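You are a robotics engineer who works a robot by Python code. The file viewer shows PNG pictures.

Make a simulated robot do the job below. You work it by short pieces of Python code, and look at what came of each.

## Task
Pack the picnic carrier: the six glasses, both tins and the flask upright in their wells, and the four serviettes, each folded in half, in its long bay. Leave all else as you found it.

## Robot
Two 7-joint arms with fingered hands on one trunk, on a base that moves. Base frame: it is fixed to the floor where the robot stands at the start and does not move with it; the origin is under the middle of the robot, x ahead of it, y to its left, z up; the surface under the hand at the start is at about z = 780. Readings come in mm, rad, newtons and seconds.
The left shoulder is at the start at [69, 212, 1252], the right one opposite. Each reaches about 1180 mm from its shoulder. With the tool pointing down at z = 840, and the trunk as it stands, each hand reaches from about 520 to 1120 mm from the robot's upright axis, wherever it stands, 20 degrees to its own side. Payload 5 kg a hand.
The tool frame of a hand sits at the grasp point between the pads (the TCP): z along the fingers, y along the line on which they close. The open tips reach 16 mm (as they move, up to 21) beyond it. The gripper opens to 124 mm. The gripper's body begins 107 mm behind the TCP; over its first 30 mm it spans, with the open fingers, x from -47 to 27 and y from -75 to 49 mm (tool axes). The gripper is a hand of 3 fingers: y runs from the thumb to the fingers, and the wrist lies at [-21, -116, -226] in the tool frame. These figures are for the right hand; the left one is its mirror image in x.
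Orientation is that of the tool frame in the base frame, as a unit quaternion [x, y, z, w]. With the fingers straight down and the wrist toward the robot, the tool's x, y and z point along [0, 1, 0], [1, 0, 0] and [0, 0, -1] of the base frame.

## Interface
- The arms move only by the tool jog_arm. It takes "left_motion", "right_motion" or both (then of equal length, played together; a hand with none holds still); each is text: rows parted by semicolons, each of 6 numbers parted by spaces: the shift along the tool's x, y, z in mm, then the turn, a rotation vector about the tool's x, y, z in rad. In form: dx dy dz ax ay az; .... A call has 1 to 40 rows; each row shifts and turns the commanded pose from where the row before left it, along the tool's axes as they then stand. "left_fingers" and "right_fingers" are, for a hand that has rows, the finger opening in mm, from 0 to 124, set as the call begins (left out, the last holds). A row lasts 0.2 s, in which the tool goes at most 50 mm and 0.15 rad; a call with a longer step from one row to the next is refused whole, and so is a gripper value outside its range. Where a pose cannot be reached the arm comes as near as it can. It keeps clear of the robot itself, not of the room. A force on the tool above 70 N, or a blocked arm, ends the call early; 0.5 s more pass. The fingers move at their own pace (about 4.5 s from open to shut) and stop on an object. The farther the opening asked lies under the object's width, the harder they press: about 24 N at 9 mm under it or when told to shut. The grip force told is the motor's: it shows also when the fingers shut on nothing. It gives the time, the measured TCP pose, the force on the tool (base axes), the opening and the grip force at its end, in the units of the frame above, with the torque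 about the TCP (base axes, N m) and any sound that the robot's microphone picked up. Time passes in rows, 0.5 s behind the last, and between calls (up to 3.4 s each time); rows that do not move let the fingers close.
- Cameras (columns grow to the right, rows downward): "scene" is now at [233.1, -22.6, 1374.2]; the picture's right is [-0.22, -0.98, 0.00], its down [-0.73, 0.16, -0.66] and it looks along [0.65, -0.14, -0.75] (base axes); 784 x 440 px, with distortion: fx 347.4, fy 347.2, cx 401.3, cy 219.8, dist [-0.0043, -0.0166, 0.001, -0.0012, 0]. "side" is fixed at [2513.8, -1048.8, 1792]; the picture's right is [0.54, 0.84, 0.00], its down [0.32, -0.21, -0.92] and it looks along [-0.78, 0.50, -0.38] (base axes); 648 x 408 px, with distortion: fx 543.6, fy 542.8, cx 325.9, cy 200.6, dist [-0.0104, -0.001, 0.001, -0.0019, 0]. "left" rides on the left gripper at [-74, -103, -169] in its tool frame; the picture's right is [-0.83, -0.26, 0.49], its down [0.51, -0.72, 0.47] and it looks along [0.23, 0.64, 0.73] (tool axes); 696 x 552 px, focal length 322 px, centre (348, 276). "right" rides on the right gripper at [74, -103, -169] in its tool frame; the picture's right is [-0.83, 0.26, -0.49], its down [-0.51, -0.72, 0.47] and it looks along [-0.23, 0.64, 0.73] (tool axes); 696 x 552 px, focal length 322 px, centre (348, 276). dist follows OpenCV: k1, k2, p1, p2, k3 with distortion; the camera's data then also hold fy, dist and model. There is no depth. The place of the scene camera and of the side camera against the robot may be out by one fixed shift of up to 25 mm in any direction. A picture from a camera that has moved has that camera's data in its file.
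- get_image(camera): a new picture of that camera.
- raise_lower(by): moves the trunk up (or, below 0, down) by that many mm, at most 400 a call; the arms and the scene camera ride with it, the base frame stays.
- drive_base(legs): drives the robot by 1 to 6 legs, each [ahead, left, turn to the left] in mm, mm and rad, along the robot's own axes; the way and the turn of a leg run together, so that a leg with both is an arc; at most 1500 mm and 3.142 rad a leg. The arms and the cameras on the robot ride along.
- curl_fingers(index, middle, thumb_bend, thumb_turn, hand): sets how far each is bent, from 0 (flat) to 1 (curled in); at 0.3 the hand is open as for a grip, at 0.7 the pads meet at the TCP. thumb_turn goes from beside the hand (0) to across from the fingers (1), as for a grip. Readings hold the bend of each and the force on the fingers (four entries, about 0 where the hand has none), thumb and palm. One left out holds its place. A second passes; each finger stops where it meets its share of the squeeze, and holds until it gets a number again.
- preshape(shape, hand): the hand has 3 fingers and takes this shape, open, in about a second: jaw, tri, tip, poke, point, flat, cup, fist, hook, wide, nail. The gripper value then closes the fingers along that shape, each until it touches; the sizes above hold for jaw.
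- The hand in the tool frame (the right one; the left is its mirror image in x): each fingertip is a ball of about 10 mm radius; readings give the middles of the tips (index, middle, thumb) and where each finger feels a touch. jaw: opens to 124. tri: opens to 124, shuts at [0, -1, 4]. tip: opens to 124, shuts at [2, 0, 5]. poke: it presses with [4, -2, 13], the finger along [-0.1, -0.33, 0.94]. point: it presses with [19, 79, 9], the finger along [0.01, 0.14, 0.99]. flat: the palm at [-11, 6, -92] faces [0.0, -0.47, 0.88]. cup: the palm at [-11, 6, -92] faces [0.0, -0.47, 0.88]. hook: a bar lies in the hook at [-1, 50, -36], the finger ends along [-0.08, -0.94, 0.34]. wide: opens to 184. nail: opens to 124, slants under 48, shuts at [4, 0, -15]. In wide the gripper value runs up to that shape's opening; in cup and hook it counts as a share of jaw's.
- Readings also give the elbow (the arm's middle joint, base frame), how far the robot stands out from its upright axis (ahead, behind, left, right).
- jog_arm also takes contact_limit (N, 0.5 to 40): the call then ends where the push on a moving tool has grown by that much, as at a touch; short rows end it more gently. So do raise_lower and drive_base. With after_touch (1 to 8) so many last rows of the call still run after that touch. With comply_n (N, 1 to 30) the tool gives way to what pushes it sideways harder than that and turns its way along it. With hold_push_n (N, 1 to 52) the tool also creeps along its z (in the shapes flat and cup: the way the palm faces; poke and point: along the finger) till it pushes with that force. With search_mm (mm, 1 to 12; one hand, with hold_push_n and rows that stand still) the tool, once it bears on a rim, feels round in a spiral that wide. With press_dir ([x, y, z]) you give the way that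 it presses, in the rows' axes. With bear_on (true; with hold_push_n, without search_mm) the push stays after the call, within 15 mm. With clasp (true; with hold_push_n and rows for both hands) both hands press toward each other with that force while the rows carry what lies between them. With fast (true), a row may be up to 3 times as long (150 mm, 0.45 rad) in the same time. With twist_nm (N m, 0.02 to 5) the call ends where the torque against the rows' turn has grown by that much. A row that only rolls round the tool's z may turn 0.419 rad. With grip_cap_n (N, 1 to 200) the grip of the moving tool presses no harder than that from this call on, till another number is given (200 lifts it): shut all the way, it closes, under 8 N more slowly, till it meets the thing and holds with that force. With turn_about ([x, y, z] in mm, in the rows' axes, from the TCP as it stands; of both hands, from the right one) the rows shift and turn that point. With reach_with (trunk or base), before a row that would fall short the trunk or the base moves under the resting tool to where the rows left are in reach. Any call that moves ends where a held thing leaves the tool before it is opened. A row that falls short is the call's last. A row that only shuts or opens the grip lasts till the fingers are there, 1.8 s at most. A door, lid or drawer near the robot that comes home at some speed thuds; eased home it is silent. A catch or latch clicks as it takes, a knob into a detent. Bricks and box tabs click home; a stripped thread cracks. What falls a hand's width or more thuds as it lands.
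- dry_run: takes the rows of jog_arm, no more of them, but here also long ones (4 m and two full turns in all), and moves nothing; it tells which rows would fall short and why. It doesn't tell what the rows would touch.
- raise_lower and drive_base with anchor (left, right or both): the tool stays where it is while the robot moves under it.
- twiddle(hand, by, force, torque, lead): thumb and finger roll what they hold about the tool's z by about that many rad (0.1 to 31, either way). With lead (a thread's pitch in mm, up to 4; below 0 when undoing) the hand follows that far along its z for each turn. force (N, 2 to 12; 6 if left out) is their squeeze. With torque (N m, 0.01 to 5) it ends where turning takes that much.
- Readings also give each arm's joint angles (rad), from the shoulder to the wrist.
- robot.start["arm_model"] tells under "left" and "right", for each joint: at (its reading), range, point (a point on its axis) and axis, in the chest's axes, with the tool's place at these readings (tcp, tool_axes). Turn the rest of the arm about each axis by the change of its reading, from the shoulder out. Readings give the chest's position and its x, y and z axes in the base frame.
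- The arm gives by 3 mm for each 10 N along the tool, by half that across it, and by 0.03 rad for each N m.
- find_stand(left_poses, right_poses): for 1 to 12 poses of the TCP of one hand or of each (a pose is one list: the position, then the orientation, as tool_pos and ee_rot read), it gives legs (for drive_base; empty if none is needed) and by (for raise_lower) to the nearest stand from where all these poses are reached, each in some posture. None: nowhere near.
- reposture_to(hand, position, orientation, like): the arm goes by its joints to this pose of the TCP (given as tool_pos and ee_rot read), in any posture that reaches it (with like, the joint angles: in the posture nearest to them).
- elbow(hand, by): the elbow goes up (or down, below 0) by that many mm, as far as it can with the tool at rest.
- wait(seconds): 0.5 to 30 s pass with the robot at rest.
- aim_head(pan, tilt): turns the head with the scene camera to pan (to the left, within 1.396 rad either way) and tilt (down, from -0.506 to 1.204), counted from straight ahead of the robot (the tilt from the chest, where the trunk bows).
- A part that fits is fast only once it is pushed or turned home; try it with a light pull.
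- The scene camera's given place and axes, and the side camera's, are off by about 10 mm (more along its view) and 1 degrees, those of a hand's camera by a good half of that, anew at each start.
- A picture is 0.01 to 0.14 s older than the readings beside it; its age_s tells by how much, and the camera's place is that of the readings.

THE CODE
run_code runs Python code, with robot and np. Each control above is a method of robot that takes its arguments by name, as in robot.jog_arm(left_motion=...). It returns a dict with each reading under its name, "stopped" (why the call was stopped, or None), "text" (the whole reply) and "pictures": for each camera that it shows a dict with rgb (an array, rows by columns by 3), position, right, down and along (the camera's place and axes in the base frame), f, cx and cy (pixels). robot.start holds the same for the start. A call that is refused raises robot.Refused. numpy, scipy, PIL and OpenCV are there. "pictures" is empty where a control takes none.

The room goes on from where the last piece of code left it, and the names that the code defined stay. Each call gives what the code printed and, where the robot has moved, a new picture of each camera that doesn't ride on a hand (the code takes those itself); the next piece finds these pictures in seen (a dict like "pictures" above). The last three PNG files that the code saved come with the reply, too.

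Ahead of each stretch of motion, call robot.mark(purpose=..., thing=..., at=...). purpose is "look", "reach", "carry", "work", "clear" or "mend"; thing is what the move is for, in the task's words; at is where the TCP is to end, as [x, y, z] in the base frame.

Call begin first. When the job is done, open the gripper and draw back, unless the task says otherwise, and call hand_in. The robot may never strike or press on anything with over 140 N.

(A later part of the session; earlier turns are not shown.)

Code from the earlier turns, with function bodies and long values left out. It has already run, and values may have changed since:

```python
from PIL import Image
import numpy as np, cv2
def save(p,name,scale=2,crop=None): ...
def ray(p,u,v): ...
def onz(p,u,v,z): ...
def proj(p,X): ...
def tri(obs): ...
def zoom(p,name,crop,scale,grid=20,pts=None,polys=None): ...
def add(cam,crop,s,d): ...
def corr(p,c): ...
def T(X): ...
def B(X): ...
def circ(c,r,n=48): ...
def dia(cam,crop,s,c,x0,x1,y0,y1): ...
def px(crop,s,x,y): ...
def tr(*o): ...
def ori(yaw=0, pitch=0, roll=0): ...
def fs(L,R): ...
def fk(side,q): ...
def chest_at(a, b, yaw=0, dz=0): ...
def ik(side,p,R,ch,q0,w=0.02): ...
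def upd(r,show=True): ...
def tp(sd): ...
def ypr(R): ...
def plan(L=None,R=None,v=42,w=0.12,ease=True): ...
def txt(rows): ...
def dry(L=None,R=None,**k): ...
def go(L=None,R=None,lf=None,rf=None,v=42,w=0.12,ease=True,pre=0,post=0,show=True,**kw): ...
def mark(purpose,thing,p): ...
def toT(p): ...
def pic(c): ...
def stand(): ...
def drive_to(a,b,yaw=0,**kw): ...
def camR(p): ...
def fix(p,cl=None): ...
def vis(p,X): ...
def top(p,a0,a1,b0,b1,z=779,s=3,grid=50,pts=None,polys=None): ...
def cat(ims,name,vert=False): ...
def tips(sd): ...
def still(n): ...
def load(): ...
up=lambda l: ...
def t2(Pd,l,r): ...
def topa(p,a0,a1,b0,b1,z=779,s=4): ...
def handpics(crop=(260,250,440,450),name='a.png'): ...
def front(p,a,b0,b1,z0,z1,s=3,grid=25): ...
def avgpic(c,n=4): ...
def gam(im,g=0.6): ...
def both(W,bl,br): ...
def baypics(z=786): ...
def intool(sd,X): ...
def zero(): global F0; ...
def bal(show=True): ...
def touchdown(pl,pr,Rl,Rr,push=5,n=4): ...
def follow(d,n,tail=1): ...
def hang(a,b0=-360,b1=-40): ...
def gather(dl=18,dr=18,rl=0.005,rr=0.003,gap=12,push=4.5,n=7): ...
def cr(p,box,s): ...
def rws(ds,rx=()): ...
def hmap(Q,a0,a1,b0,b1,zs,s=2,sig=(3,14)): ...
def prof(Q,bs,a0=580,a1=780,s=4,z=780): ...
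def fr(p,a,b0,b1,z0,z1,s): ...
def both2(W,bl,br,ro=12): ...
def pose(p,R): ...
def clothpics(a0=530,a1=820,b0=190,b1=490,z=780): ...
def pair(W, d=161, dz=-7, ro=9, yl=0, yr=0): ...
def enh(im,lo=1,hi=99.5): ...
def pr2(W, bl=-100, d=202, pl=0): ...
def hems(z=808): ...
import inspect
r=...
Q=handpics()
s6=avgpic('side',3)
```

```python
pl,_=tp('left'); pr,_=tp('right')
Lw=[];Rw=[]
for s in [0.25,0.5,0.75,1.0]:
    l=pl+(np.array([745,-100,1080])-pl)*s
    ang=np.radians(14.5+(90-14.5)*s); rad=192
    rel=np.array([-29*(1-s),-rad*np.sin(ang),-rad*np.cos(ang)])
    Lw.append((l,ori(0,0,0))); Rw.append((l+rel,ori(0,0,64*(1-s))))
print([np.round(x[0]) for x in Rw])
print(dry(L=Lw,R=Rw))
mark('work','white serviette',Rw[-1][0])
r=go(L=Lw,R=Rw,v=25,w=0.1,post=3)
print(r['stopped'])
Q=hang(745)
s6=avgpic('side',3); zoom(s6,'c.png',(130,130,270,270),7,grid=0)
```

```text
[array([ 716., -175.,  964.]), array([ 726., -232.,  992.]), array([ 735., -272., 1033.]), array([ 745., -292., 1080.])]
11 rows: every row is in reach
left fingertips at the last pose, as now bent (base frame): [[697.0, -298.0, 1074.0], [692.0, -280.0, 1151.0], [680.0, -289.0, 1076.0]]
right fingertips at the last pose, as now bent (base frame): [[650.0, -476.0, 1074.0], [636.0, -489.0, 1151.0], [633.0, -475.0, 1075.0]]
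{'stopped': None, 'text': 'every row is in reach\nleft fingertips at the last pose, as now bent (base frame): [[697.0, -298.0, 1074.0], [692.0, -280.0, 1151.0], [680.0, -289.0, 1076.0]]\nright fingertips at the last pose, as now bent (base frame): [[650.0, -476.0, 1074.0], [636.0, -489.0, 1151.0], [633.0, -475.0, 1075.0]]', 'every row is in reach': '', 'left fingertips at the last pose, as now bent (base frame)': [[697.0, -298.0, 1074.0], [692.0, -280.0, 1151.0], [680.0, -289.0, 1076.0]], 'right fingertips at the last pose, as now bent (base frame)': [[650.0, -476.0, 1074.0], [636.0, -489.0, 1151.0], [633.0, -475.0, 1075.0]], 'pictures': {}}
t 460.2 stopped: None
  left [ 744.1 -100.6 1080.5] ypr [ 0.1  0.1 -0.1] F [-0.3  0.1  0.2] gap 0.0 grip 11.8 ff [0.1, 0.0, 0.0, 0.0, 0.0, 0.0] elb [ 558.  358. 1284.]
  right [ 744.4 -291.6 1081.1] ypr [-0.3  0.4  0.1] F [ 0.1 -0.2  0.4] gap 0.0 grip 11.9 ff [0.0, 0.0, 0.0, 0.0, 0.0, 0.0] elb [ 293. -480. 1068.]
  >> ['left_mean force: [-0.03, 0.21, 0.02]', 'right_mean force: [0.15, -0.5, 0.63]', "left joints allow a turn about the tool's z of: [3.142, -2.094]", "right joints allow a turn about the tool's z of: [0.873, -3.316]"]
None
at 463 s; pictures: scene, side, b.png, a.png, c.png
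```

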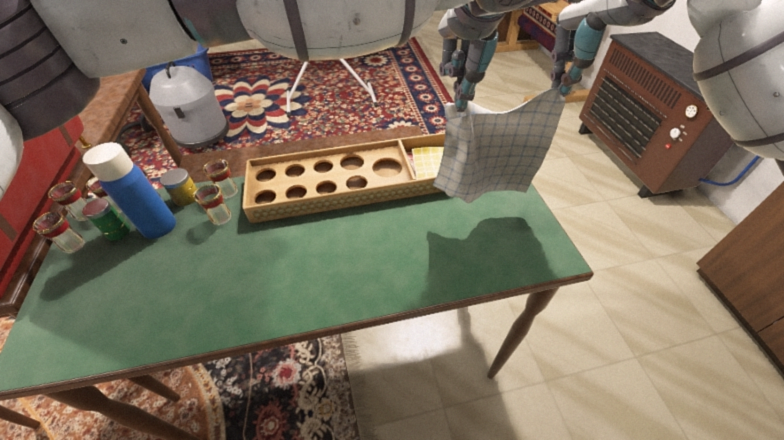

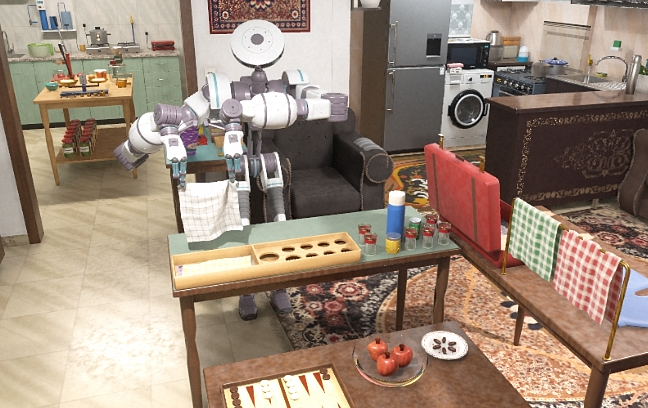

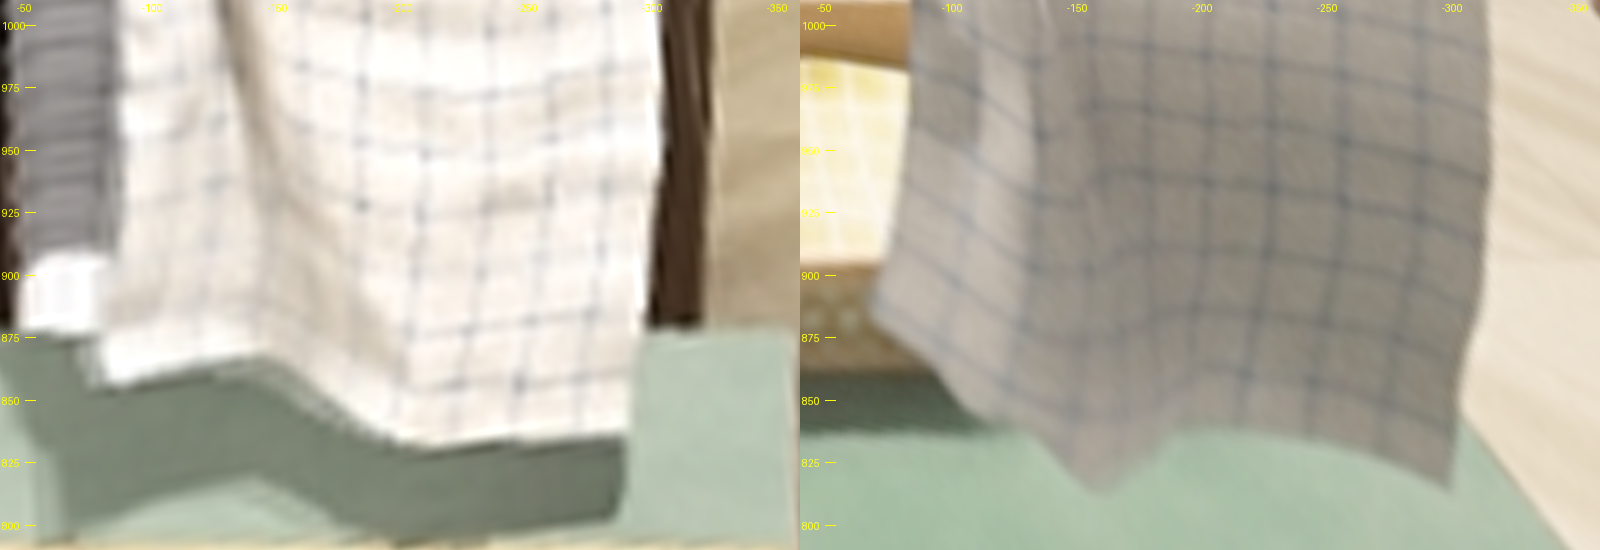

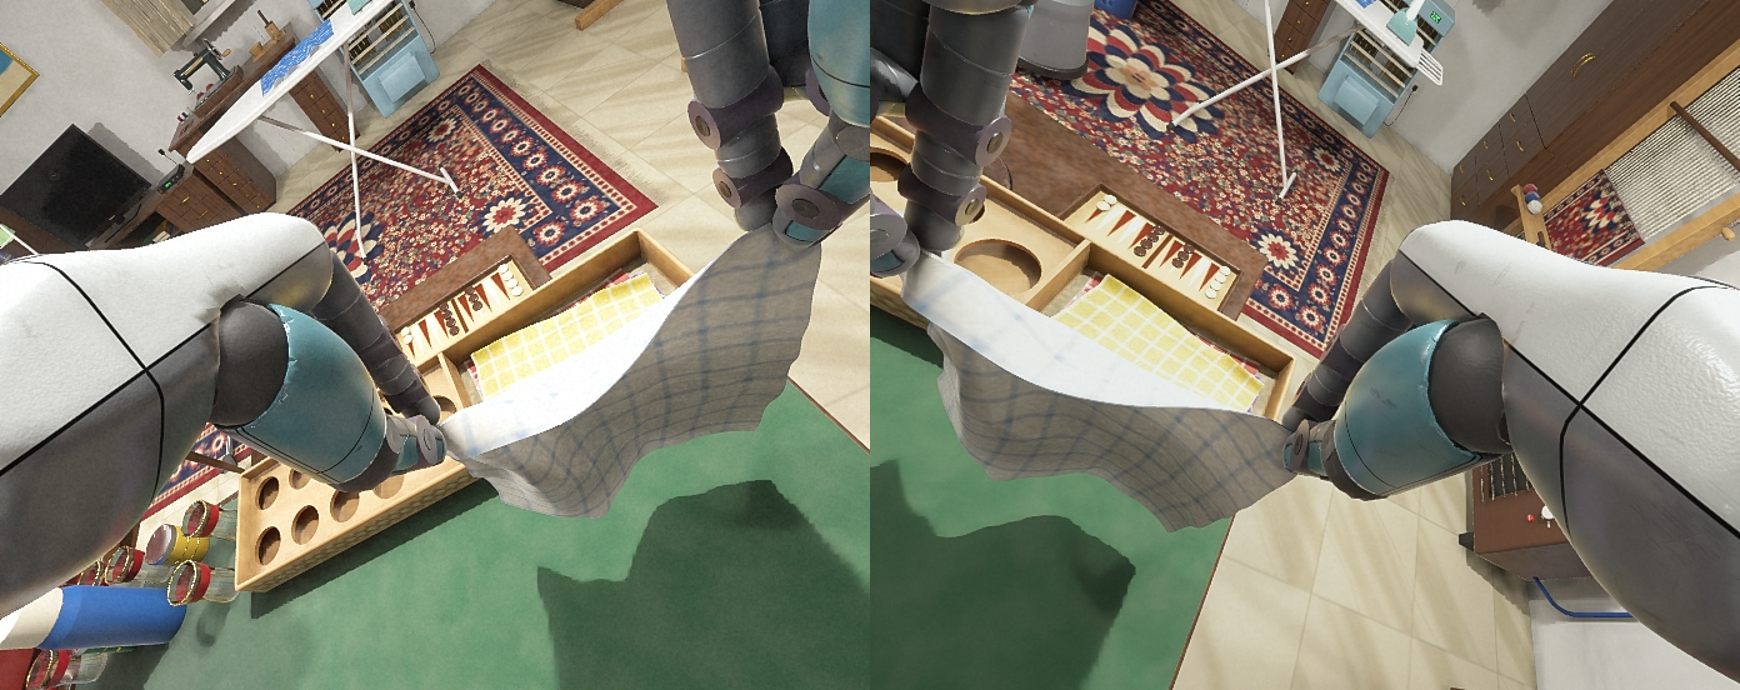

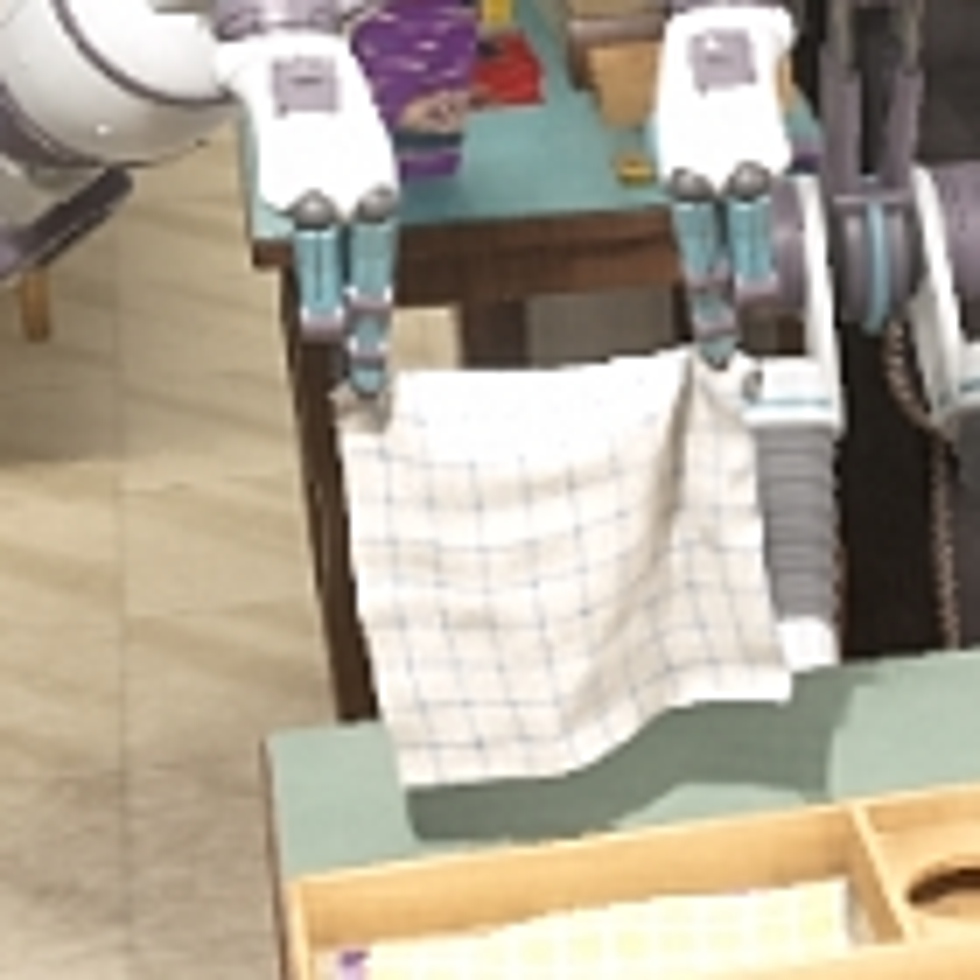

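```python
sc=avgpic('scene',3)
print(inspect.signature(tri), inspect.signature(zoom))
zoom(sc,'a.png',(420,70,590,220),6,grid=10)
zoom(s6,'b.png',(165,170,255,250),11,grid=10)
for n,(su,sv),(cu,cv) in [('L',(242.9,229.7),(434,184)),('R',(187.9,241.9),(526,192))]:
    print(n,tri([(fix(s6),su,sv),(fix(sc),cu,cv)]))
```

```text
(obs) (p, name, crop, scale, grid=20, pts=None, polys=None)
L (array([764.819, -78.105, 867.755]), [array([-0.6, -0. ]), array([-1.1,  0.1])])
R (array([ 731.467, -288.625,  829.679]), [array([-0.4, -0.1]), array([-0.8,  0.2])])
at 467 s; pictures: a.png, b.png
```

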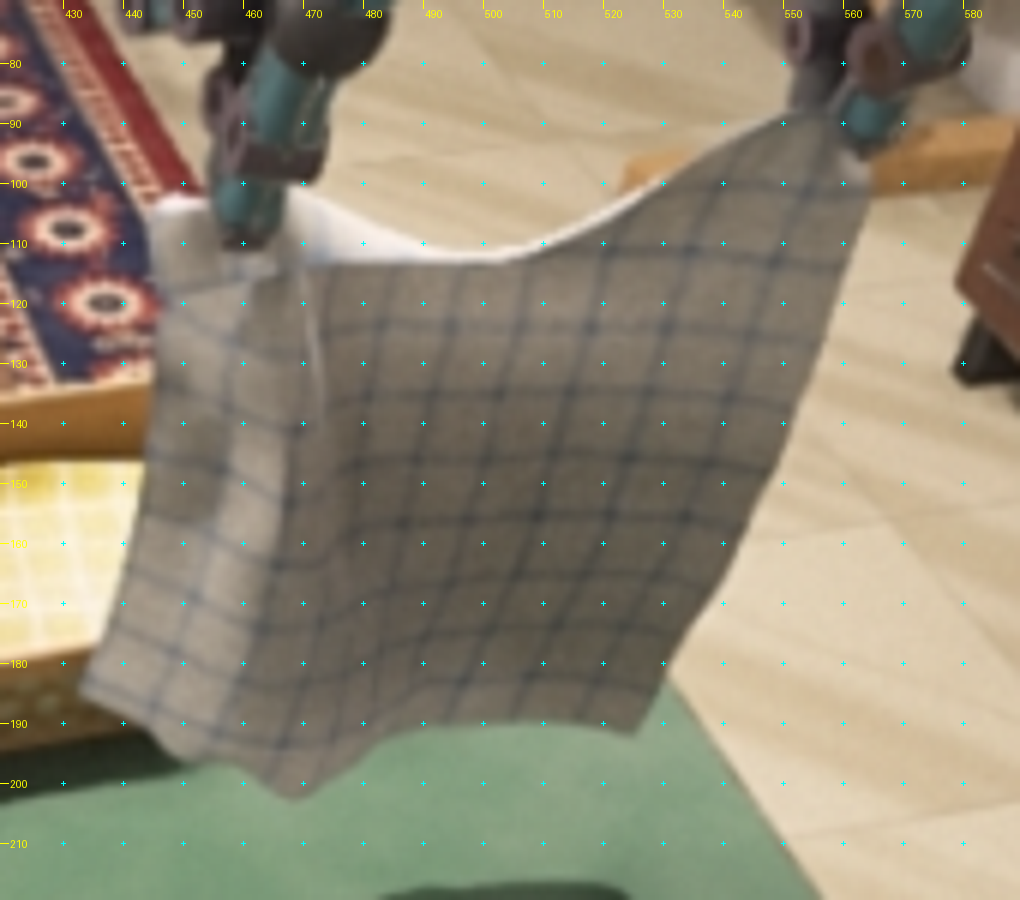

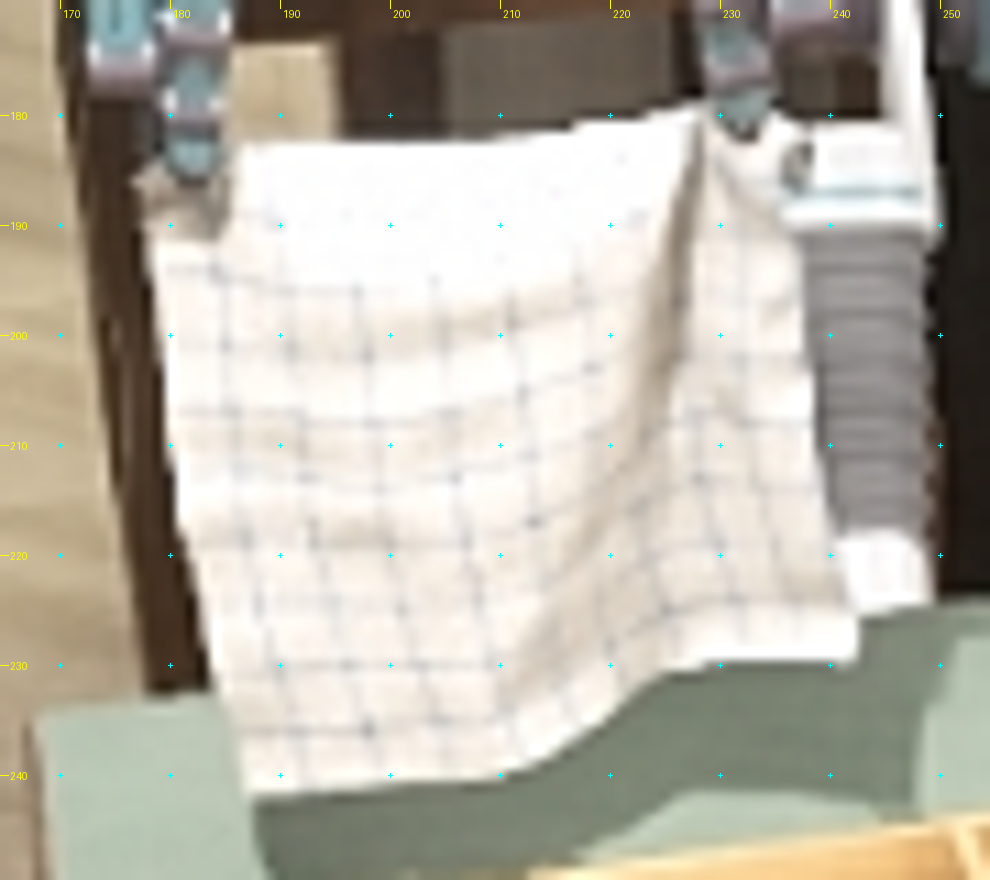

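```python
W=[(775,1065,-20,0),(815,1042,-28,0),(855,1028,-28,0),(880,1022,-28,0)]
P=pr2(W,bl=-99,d=200)
print('every row' in dry(**P)['text'])
mark('carry','white serviette',P['R'][-1][0])
r=go(**P,v=14,post=2)
Q=baypics(z=808)
s6=avgpic('side',3); zoom(s6,'c.png',(150,170,280,295),8,grid=0)
```

```text
5 rows: every row is in reach
left fingertips at the last pose, as now bent (base frame): [[828.0, -333.0, 988.0], [823.0, -316.0, 1065.0], [811.0, -324.0, 990.0]]
right fingertips at the last pose, as now bent (base frame): [[779.0, -518.0, 1014.0], [765.0, -532.0, 1091.0], [762.0, -521.0, 1016.0]]
True
t 474.3 stopped: None
  left [879.2 -99.4 994.2] ypr [-0.2 -0.2  0.1] F [-0.3  0.2  0.3] gap 0.0 grip 12.0 ff [0.0, 0.0, 0.0, 0.0, 0.0, 0.1] elb [ 559.  313. 1236.]
  right [ 879.2 -298.5 1020.7] ypr [ 0.3 -0.4 -0.1] F [-0.  -0.3  0.5] gap 0.0 grip 12.1 ff [0.0, 0.0, 0.0, 0.1, 0.1, 0.1] elb [ 376. -413. 1056.]
  >> ['left_mean force: [-0.04, 0.17, -0.25]', 'right_mean force: [0.01, -0.35, 0.38]', "left joints allow a turn about the tool's z of: [1.92, -0.873]", "right joints allow a turn about the tool's z of: [1.047, -1.92]"]
at 477 s; pictures: scene, side, a.png, b.png, c.png
```

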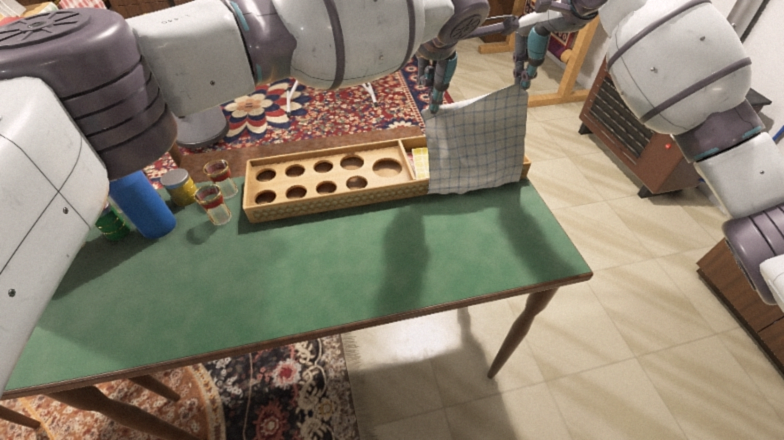

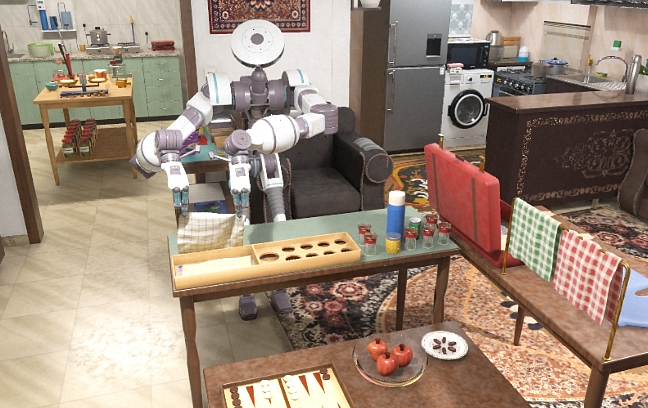

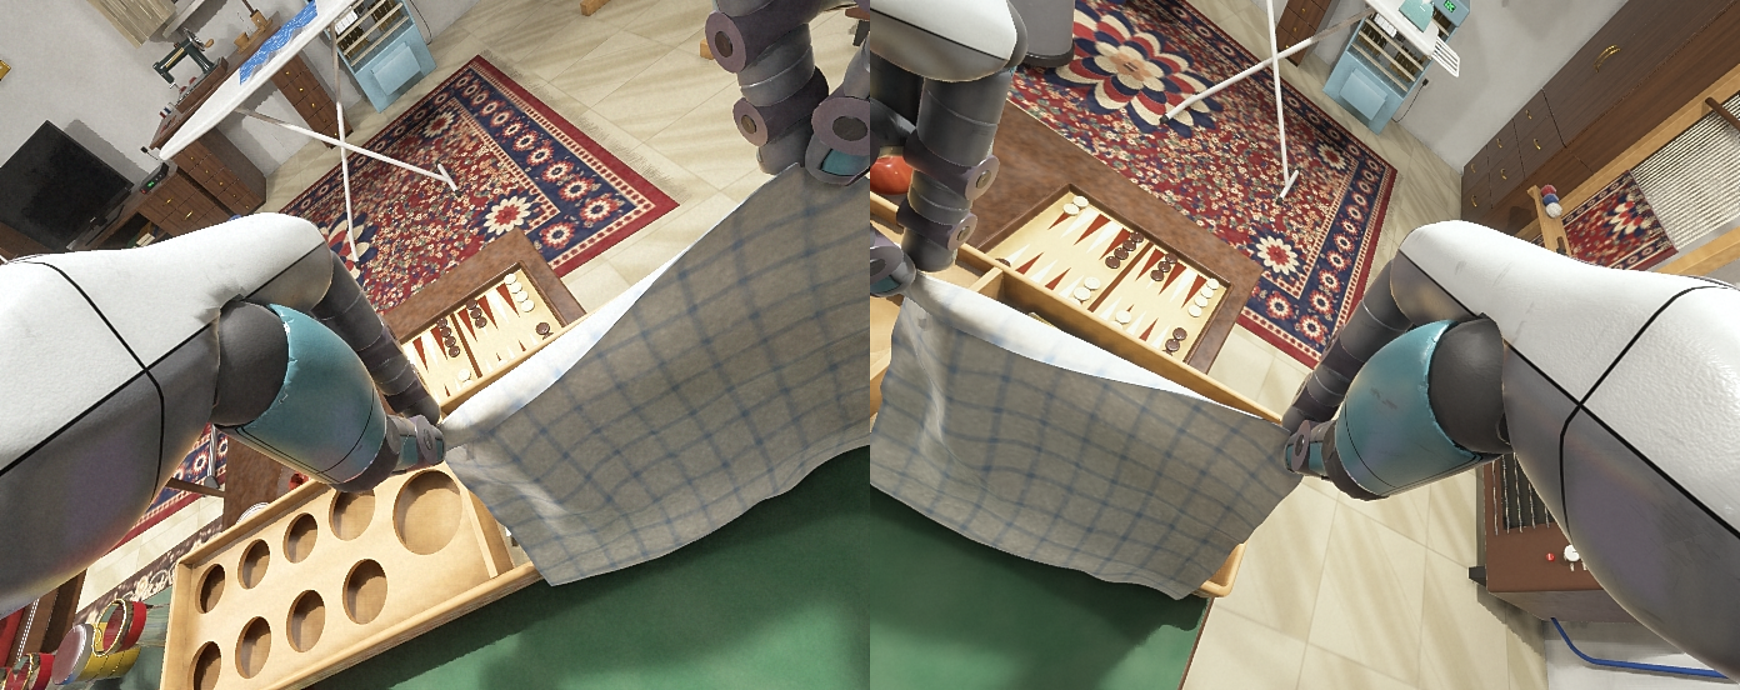

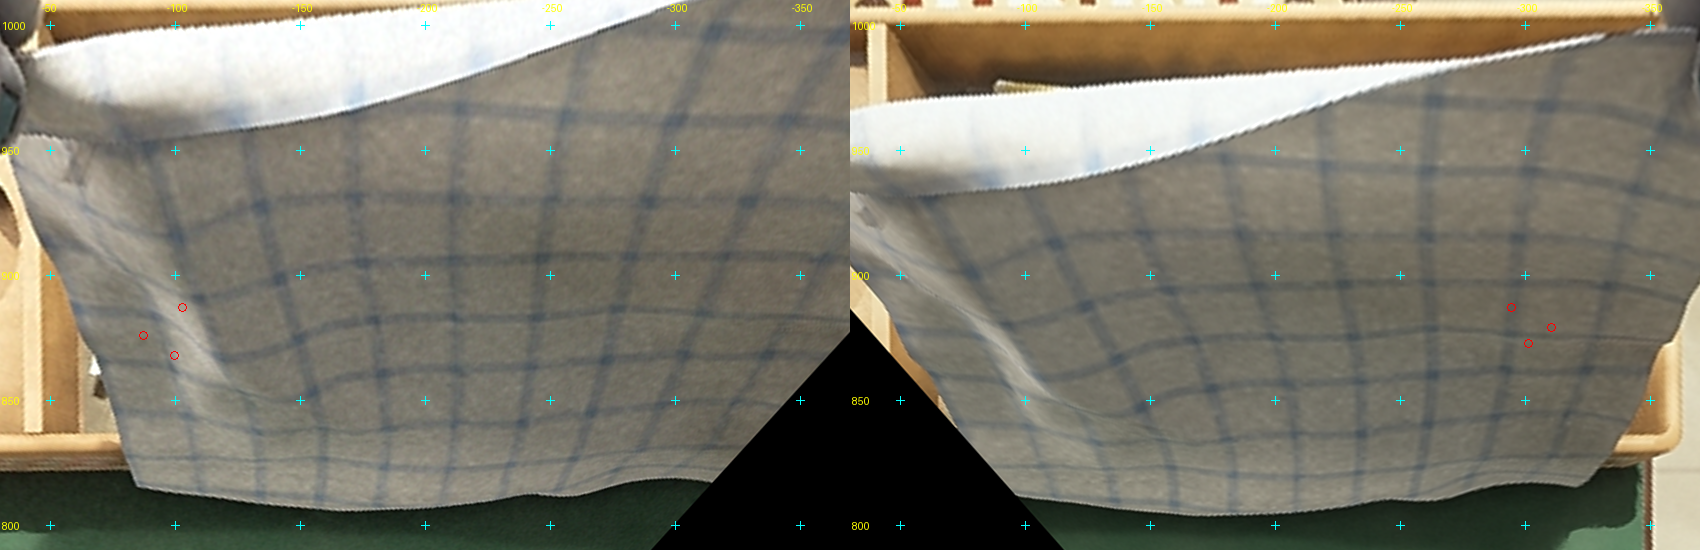

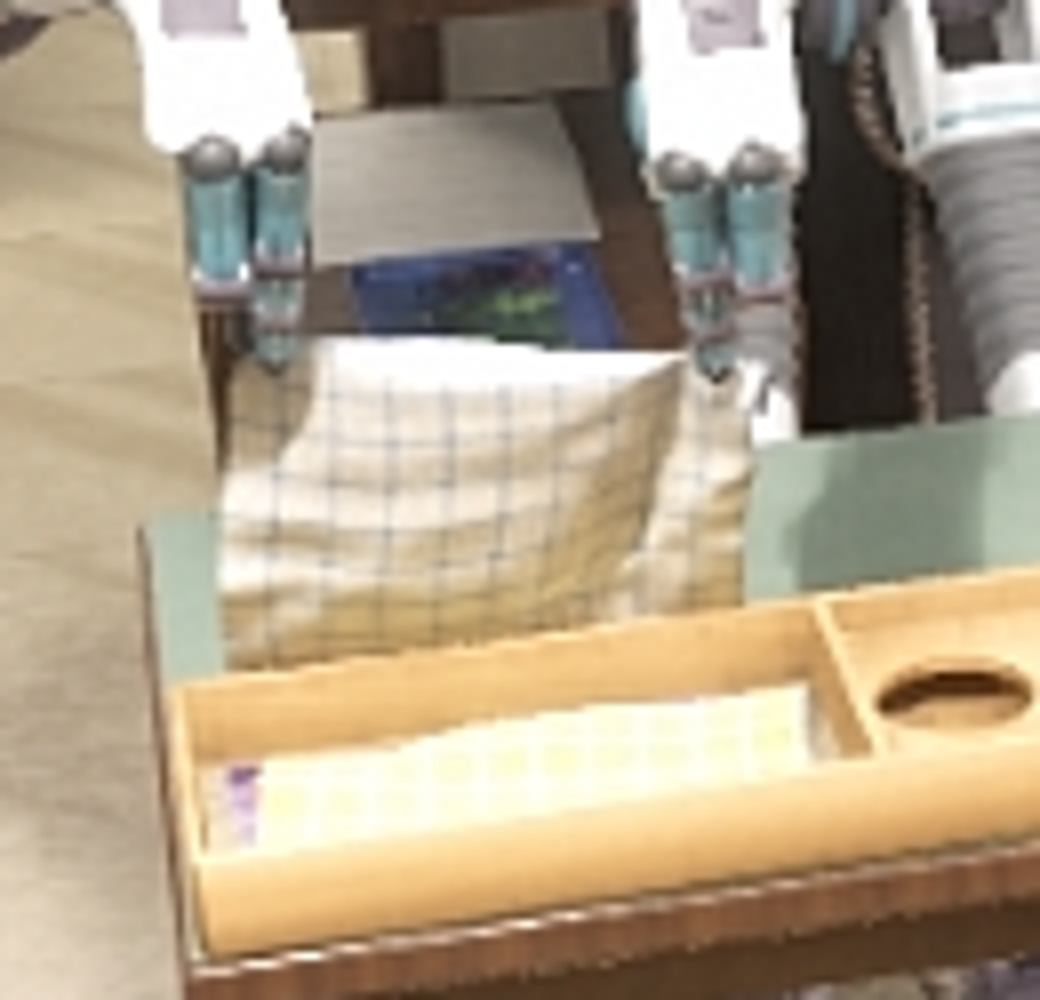

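```python
def pr3(W,bl=-99,d=200):
    # W: (a right, z right, da left, dz left, pitch)
    return dict(L=[([a+da,bl,z+dz],ori(0,p,0)) for a,z,da,dz,p in W],R=[([a,bl-d,z],ori(0,p,0)) for a,z,da,dz,p in W])
W=[(915,995,-3,-28,2),(950,960,-6,-27,5),(975,932,-9,-26,8)]
P=pr3(W)
print('every row' in dry(**P)['text'])
mark('work','white serviette',P['R'][-1][0])
r=go(**P,v=14,post=2)
Q=baypics(z=815)
s6=avgpic('side',3); zoom(s6,'c.png',(150,170,280,295),8,grid=0)
```

```text
5 rows: every row is in reach
left fingertips at the last pose, as now bent (base frame): [[913.0, -356.0, 901.0], [897.0, -335.0, 976.0], [896.0, -347.0, 900.0]]
right fingertips at the last pose, as now bent (base frame): [[872.0, -545.0, 927.0], [847.0, -556.0, 1002.0], [855.0, -548.0, 927.0]]
True
t 483.5 stopped: None
  left [966.1 -99.2 906.2] ypr [-0.1  8.2 -0. ] F [-0.1 -0.2 -0.3] gap 0.0 grip 11.9 ff [0.0, 0.0, 0.0, 0.1, 0.0, 0.0] elb [ 549.  267. 1177.]
  right [ 975.2 -300.2  932. ] ypr [-0.1  8.2 -0.2] F [ 0.1 -0.3  0.3] gap 0.0 grip 12.3 ff [0.0, 0.0, 0.0, 0.0, 0.0, 0.1] elb [ 402. -364. 1027.]
  >> ['left_mean force: [0.05, 0.06, 0.35]', 'right_mean force: [-0.04, -0.27, 0.54]', "left joints allow a turn about the tool's z of: [1.396, -0.698]", "right joints allow a turn about the tool's z of: [1.047, -1.222]"]
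at 486 s; pictures: scene, side, a.png, b.png, c.png
```

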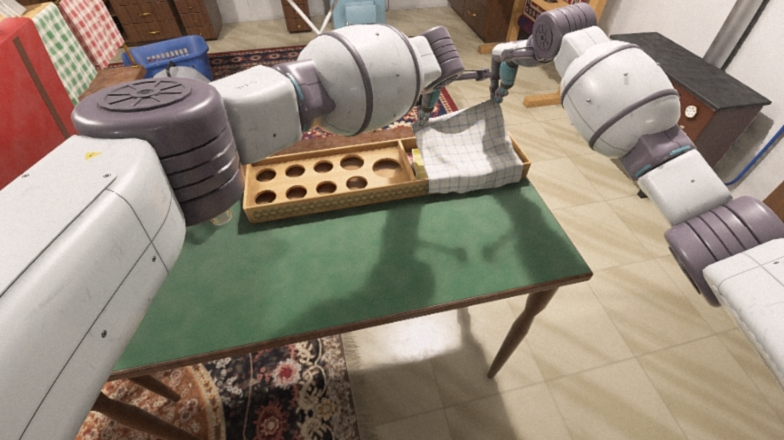

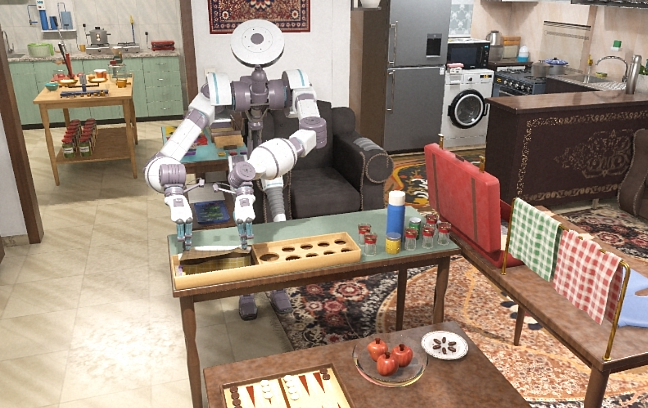

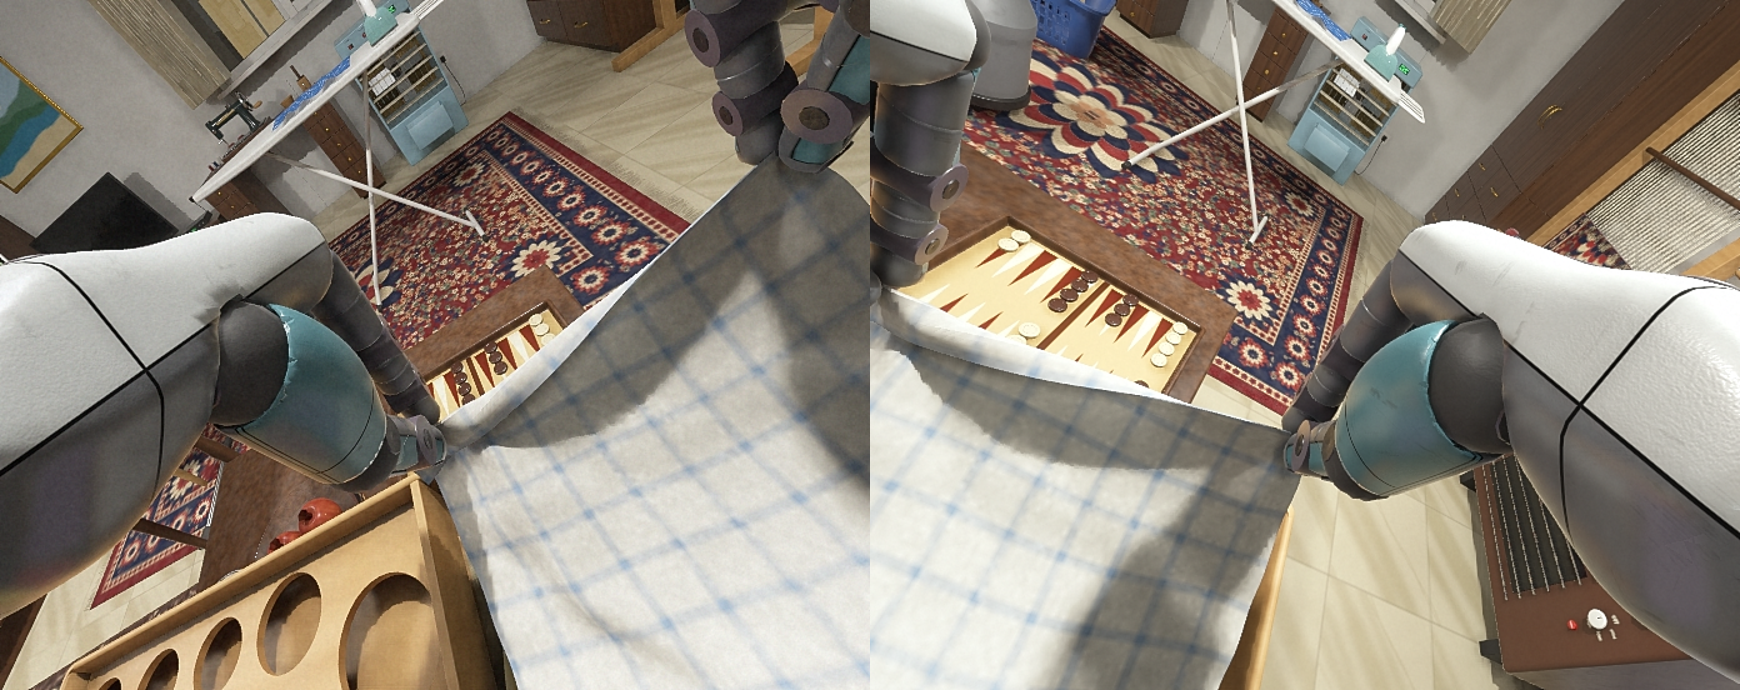

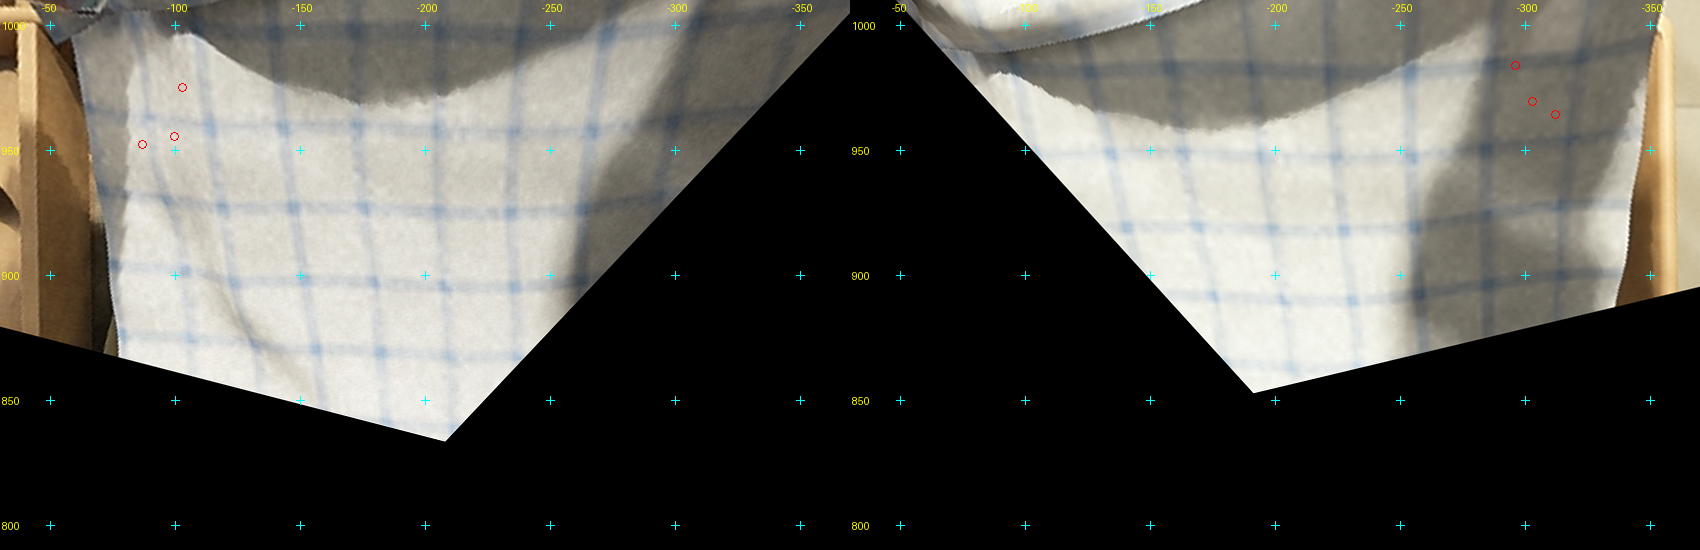

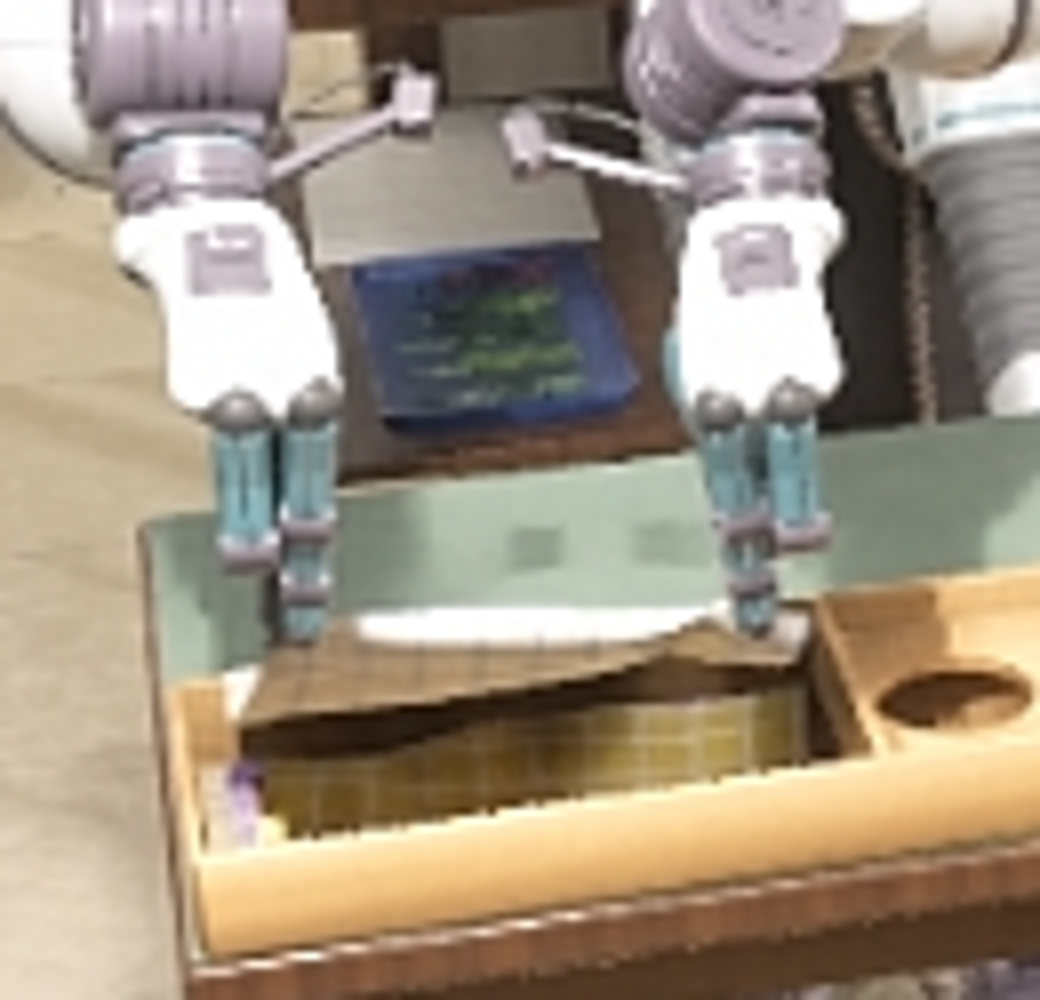

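```python
def overh(name='a.png'):
    sc=avgpic('scene',4)
    im1=gam(front(fix(sc),824,-360,-40,770,880,4))
    im2=Image.fromarray(sc['rgb']).crop((400,110,550,205)).resize((1280,810),Image.BICUBIC)
    cat([im1,im2],name,vert=True); return sc
sc=overh()
```

```text
at 490 s; pictures: a.png
```

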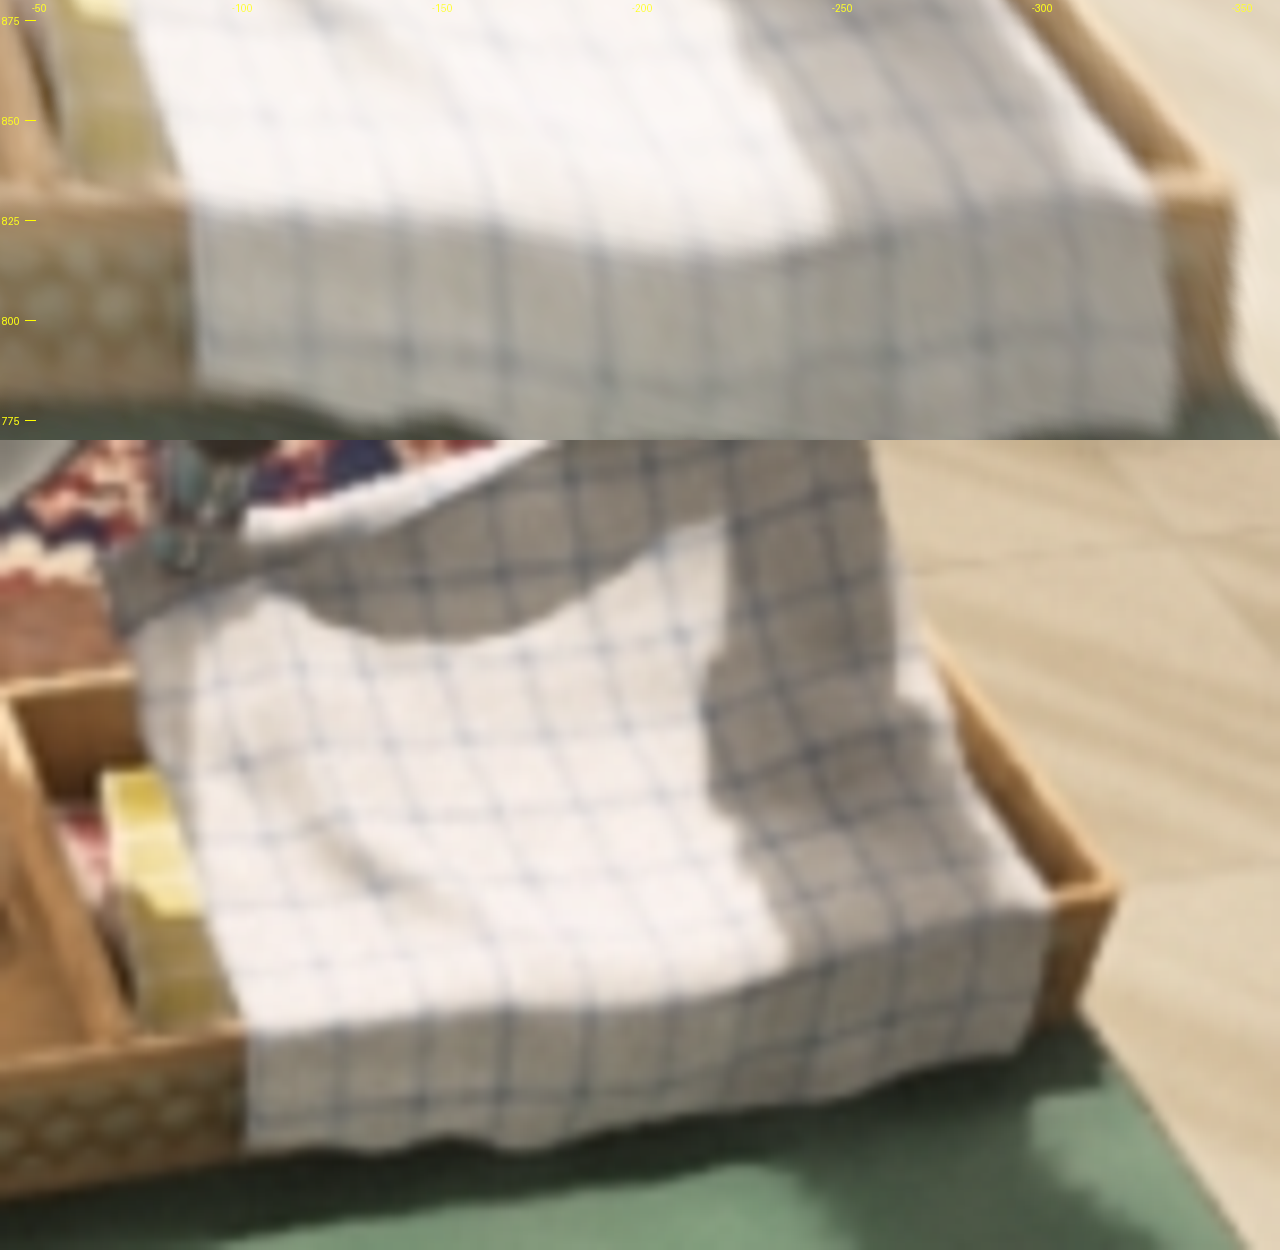

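```python
W=[(1010,905,-18,-20,14),(1035,886,-24,-13,19),(1052,880,-27,-9,22)]
P=pr3(W,bl=-96,d=200)
d_=dry(**P); print('every row' in d_['text'])
if 'every row' in d_['text']:
    mark('work','white serviette',P['R'][-1][0])
    r=go(**P,v=10,post=3)
    sc=overh()
    s6=avgpic('side',3); zoom(s6,'c.png',(150,190,280,305),8,grid=0)
```

```text
4 rows: every row is in reach
left fingertips at the last pose, as now bent (base frame): [[971.0, -369.0, 868.0], [939.0, -343.0, 935.0], [954.0, -360.0, 862.0]]
right fingertips at the last pose, as now bent (base frame): [[948.0, -561.0, 878.0], [907.0, -568.0, 945.0], [932.0, -564.0, 874.0]]
True
t 496.9 stopped: None
  left [1025.  -96.  871.] ypr [-0.1 21.7 -0. ] F [-0.1  0.2  0. ] gap 0.0 grip 11.9 ff [0.0, 0.0, 0.1, 0.0, 0.1, 0.0] elb [ 535.  238. 1135.]
  right [1051.9 -295.7  880.7] ypr [-0.1 21.8  0.1] F [-0.4 -0.2  0.8] gap 0.0 grip 11.7 ff [0.0, 0.1, 0.0, 0.1, 0.0, 0.0] elb [ 419. -321. 1005.]
  >> ['left_mean force: [-0.16, 0.17, -0.13]', 'right_mean force: [-0.21, -0.13, 0.7]', "left joints allow a turn about the tool's z of: [0.698, -0.524]", "right joints allow a turn about the tool's z of: [0.873, -0.873]"]
at 499 s; pictures: scene, side, a.png, c.png
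```

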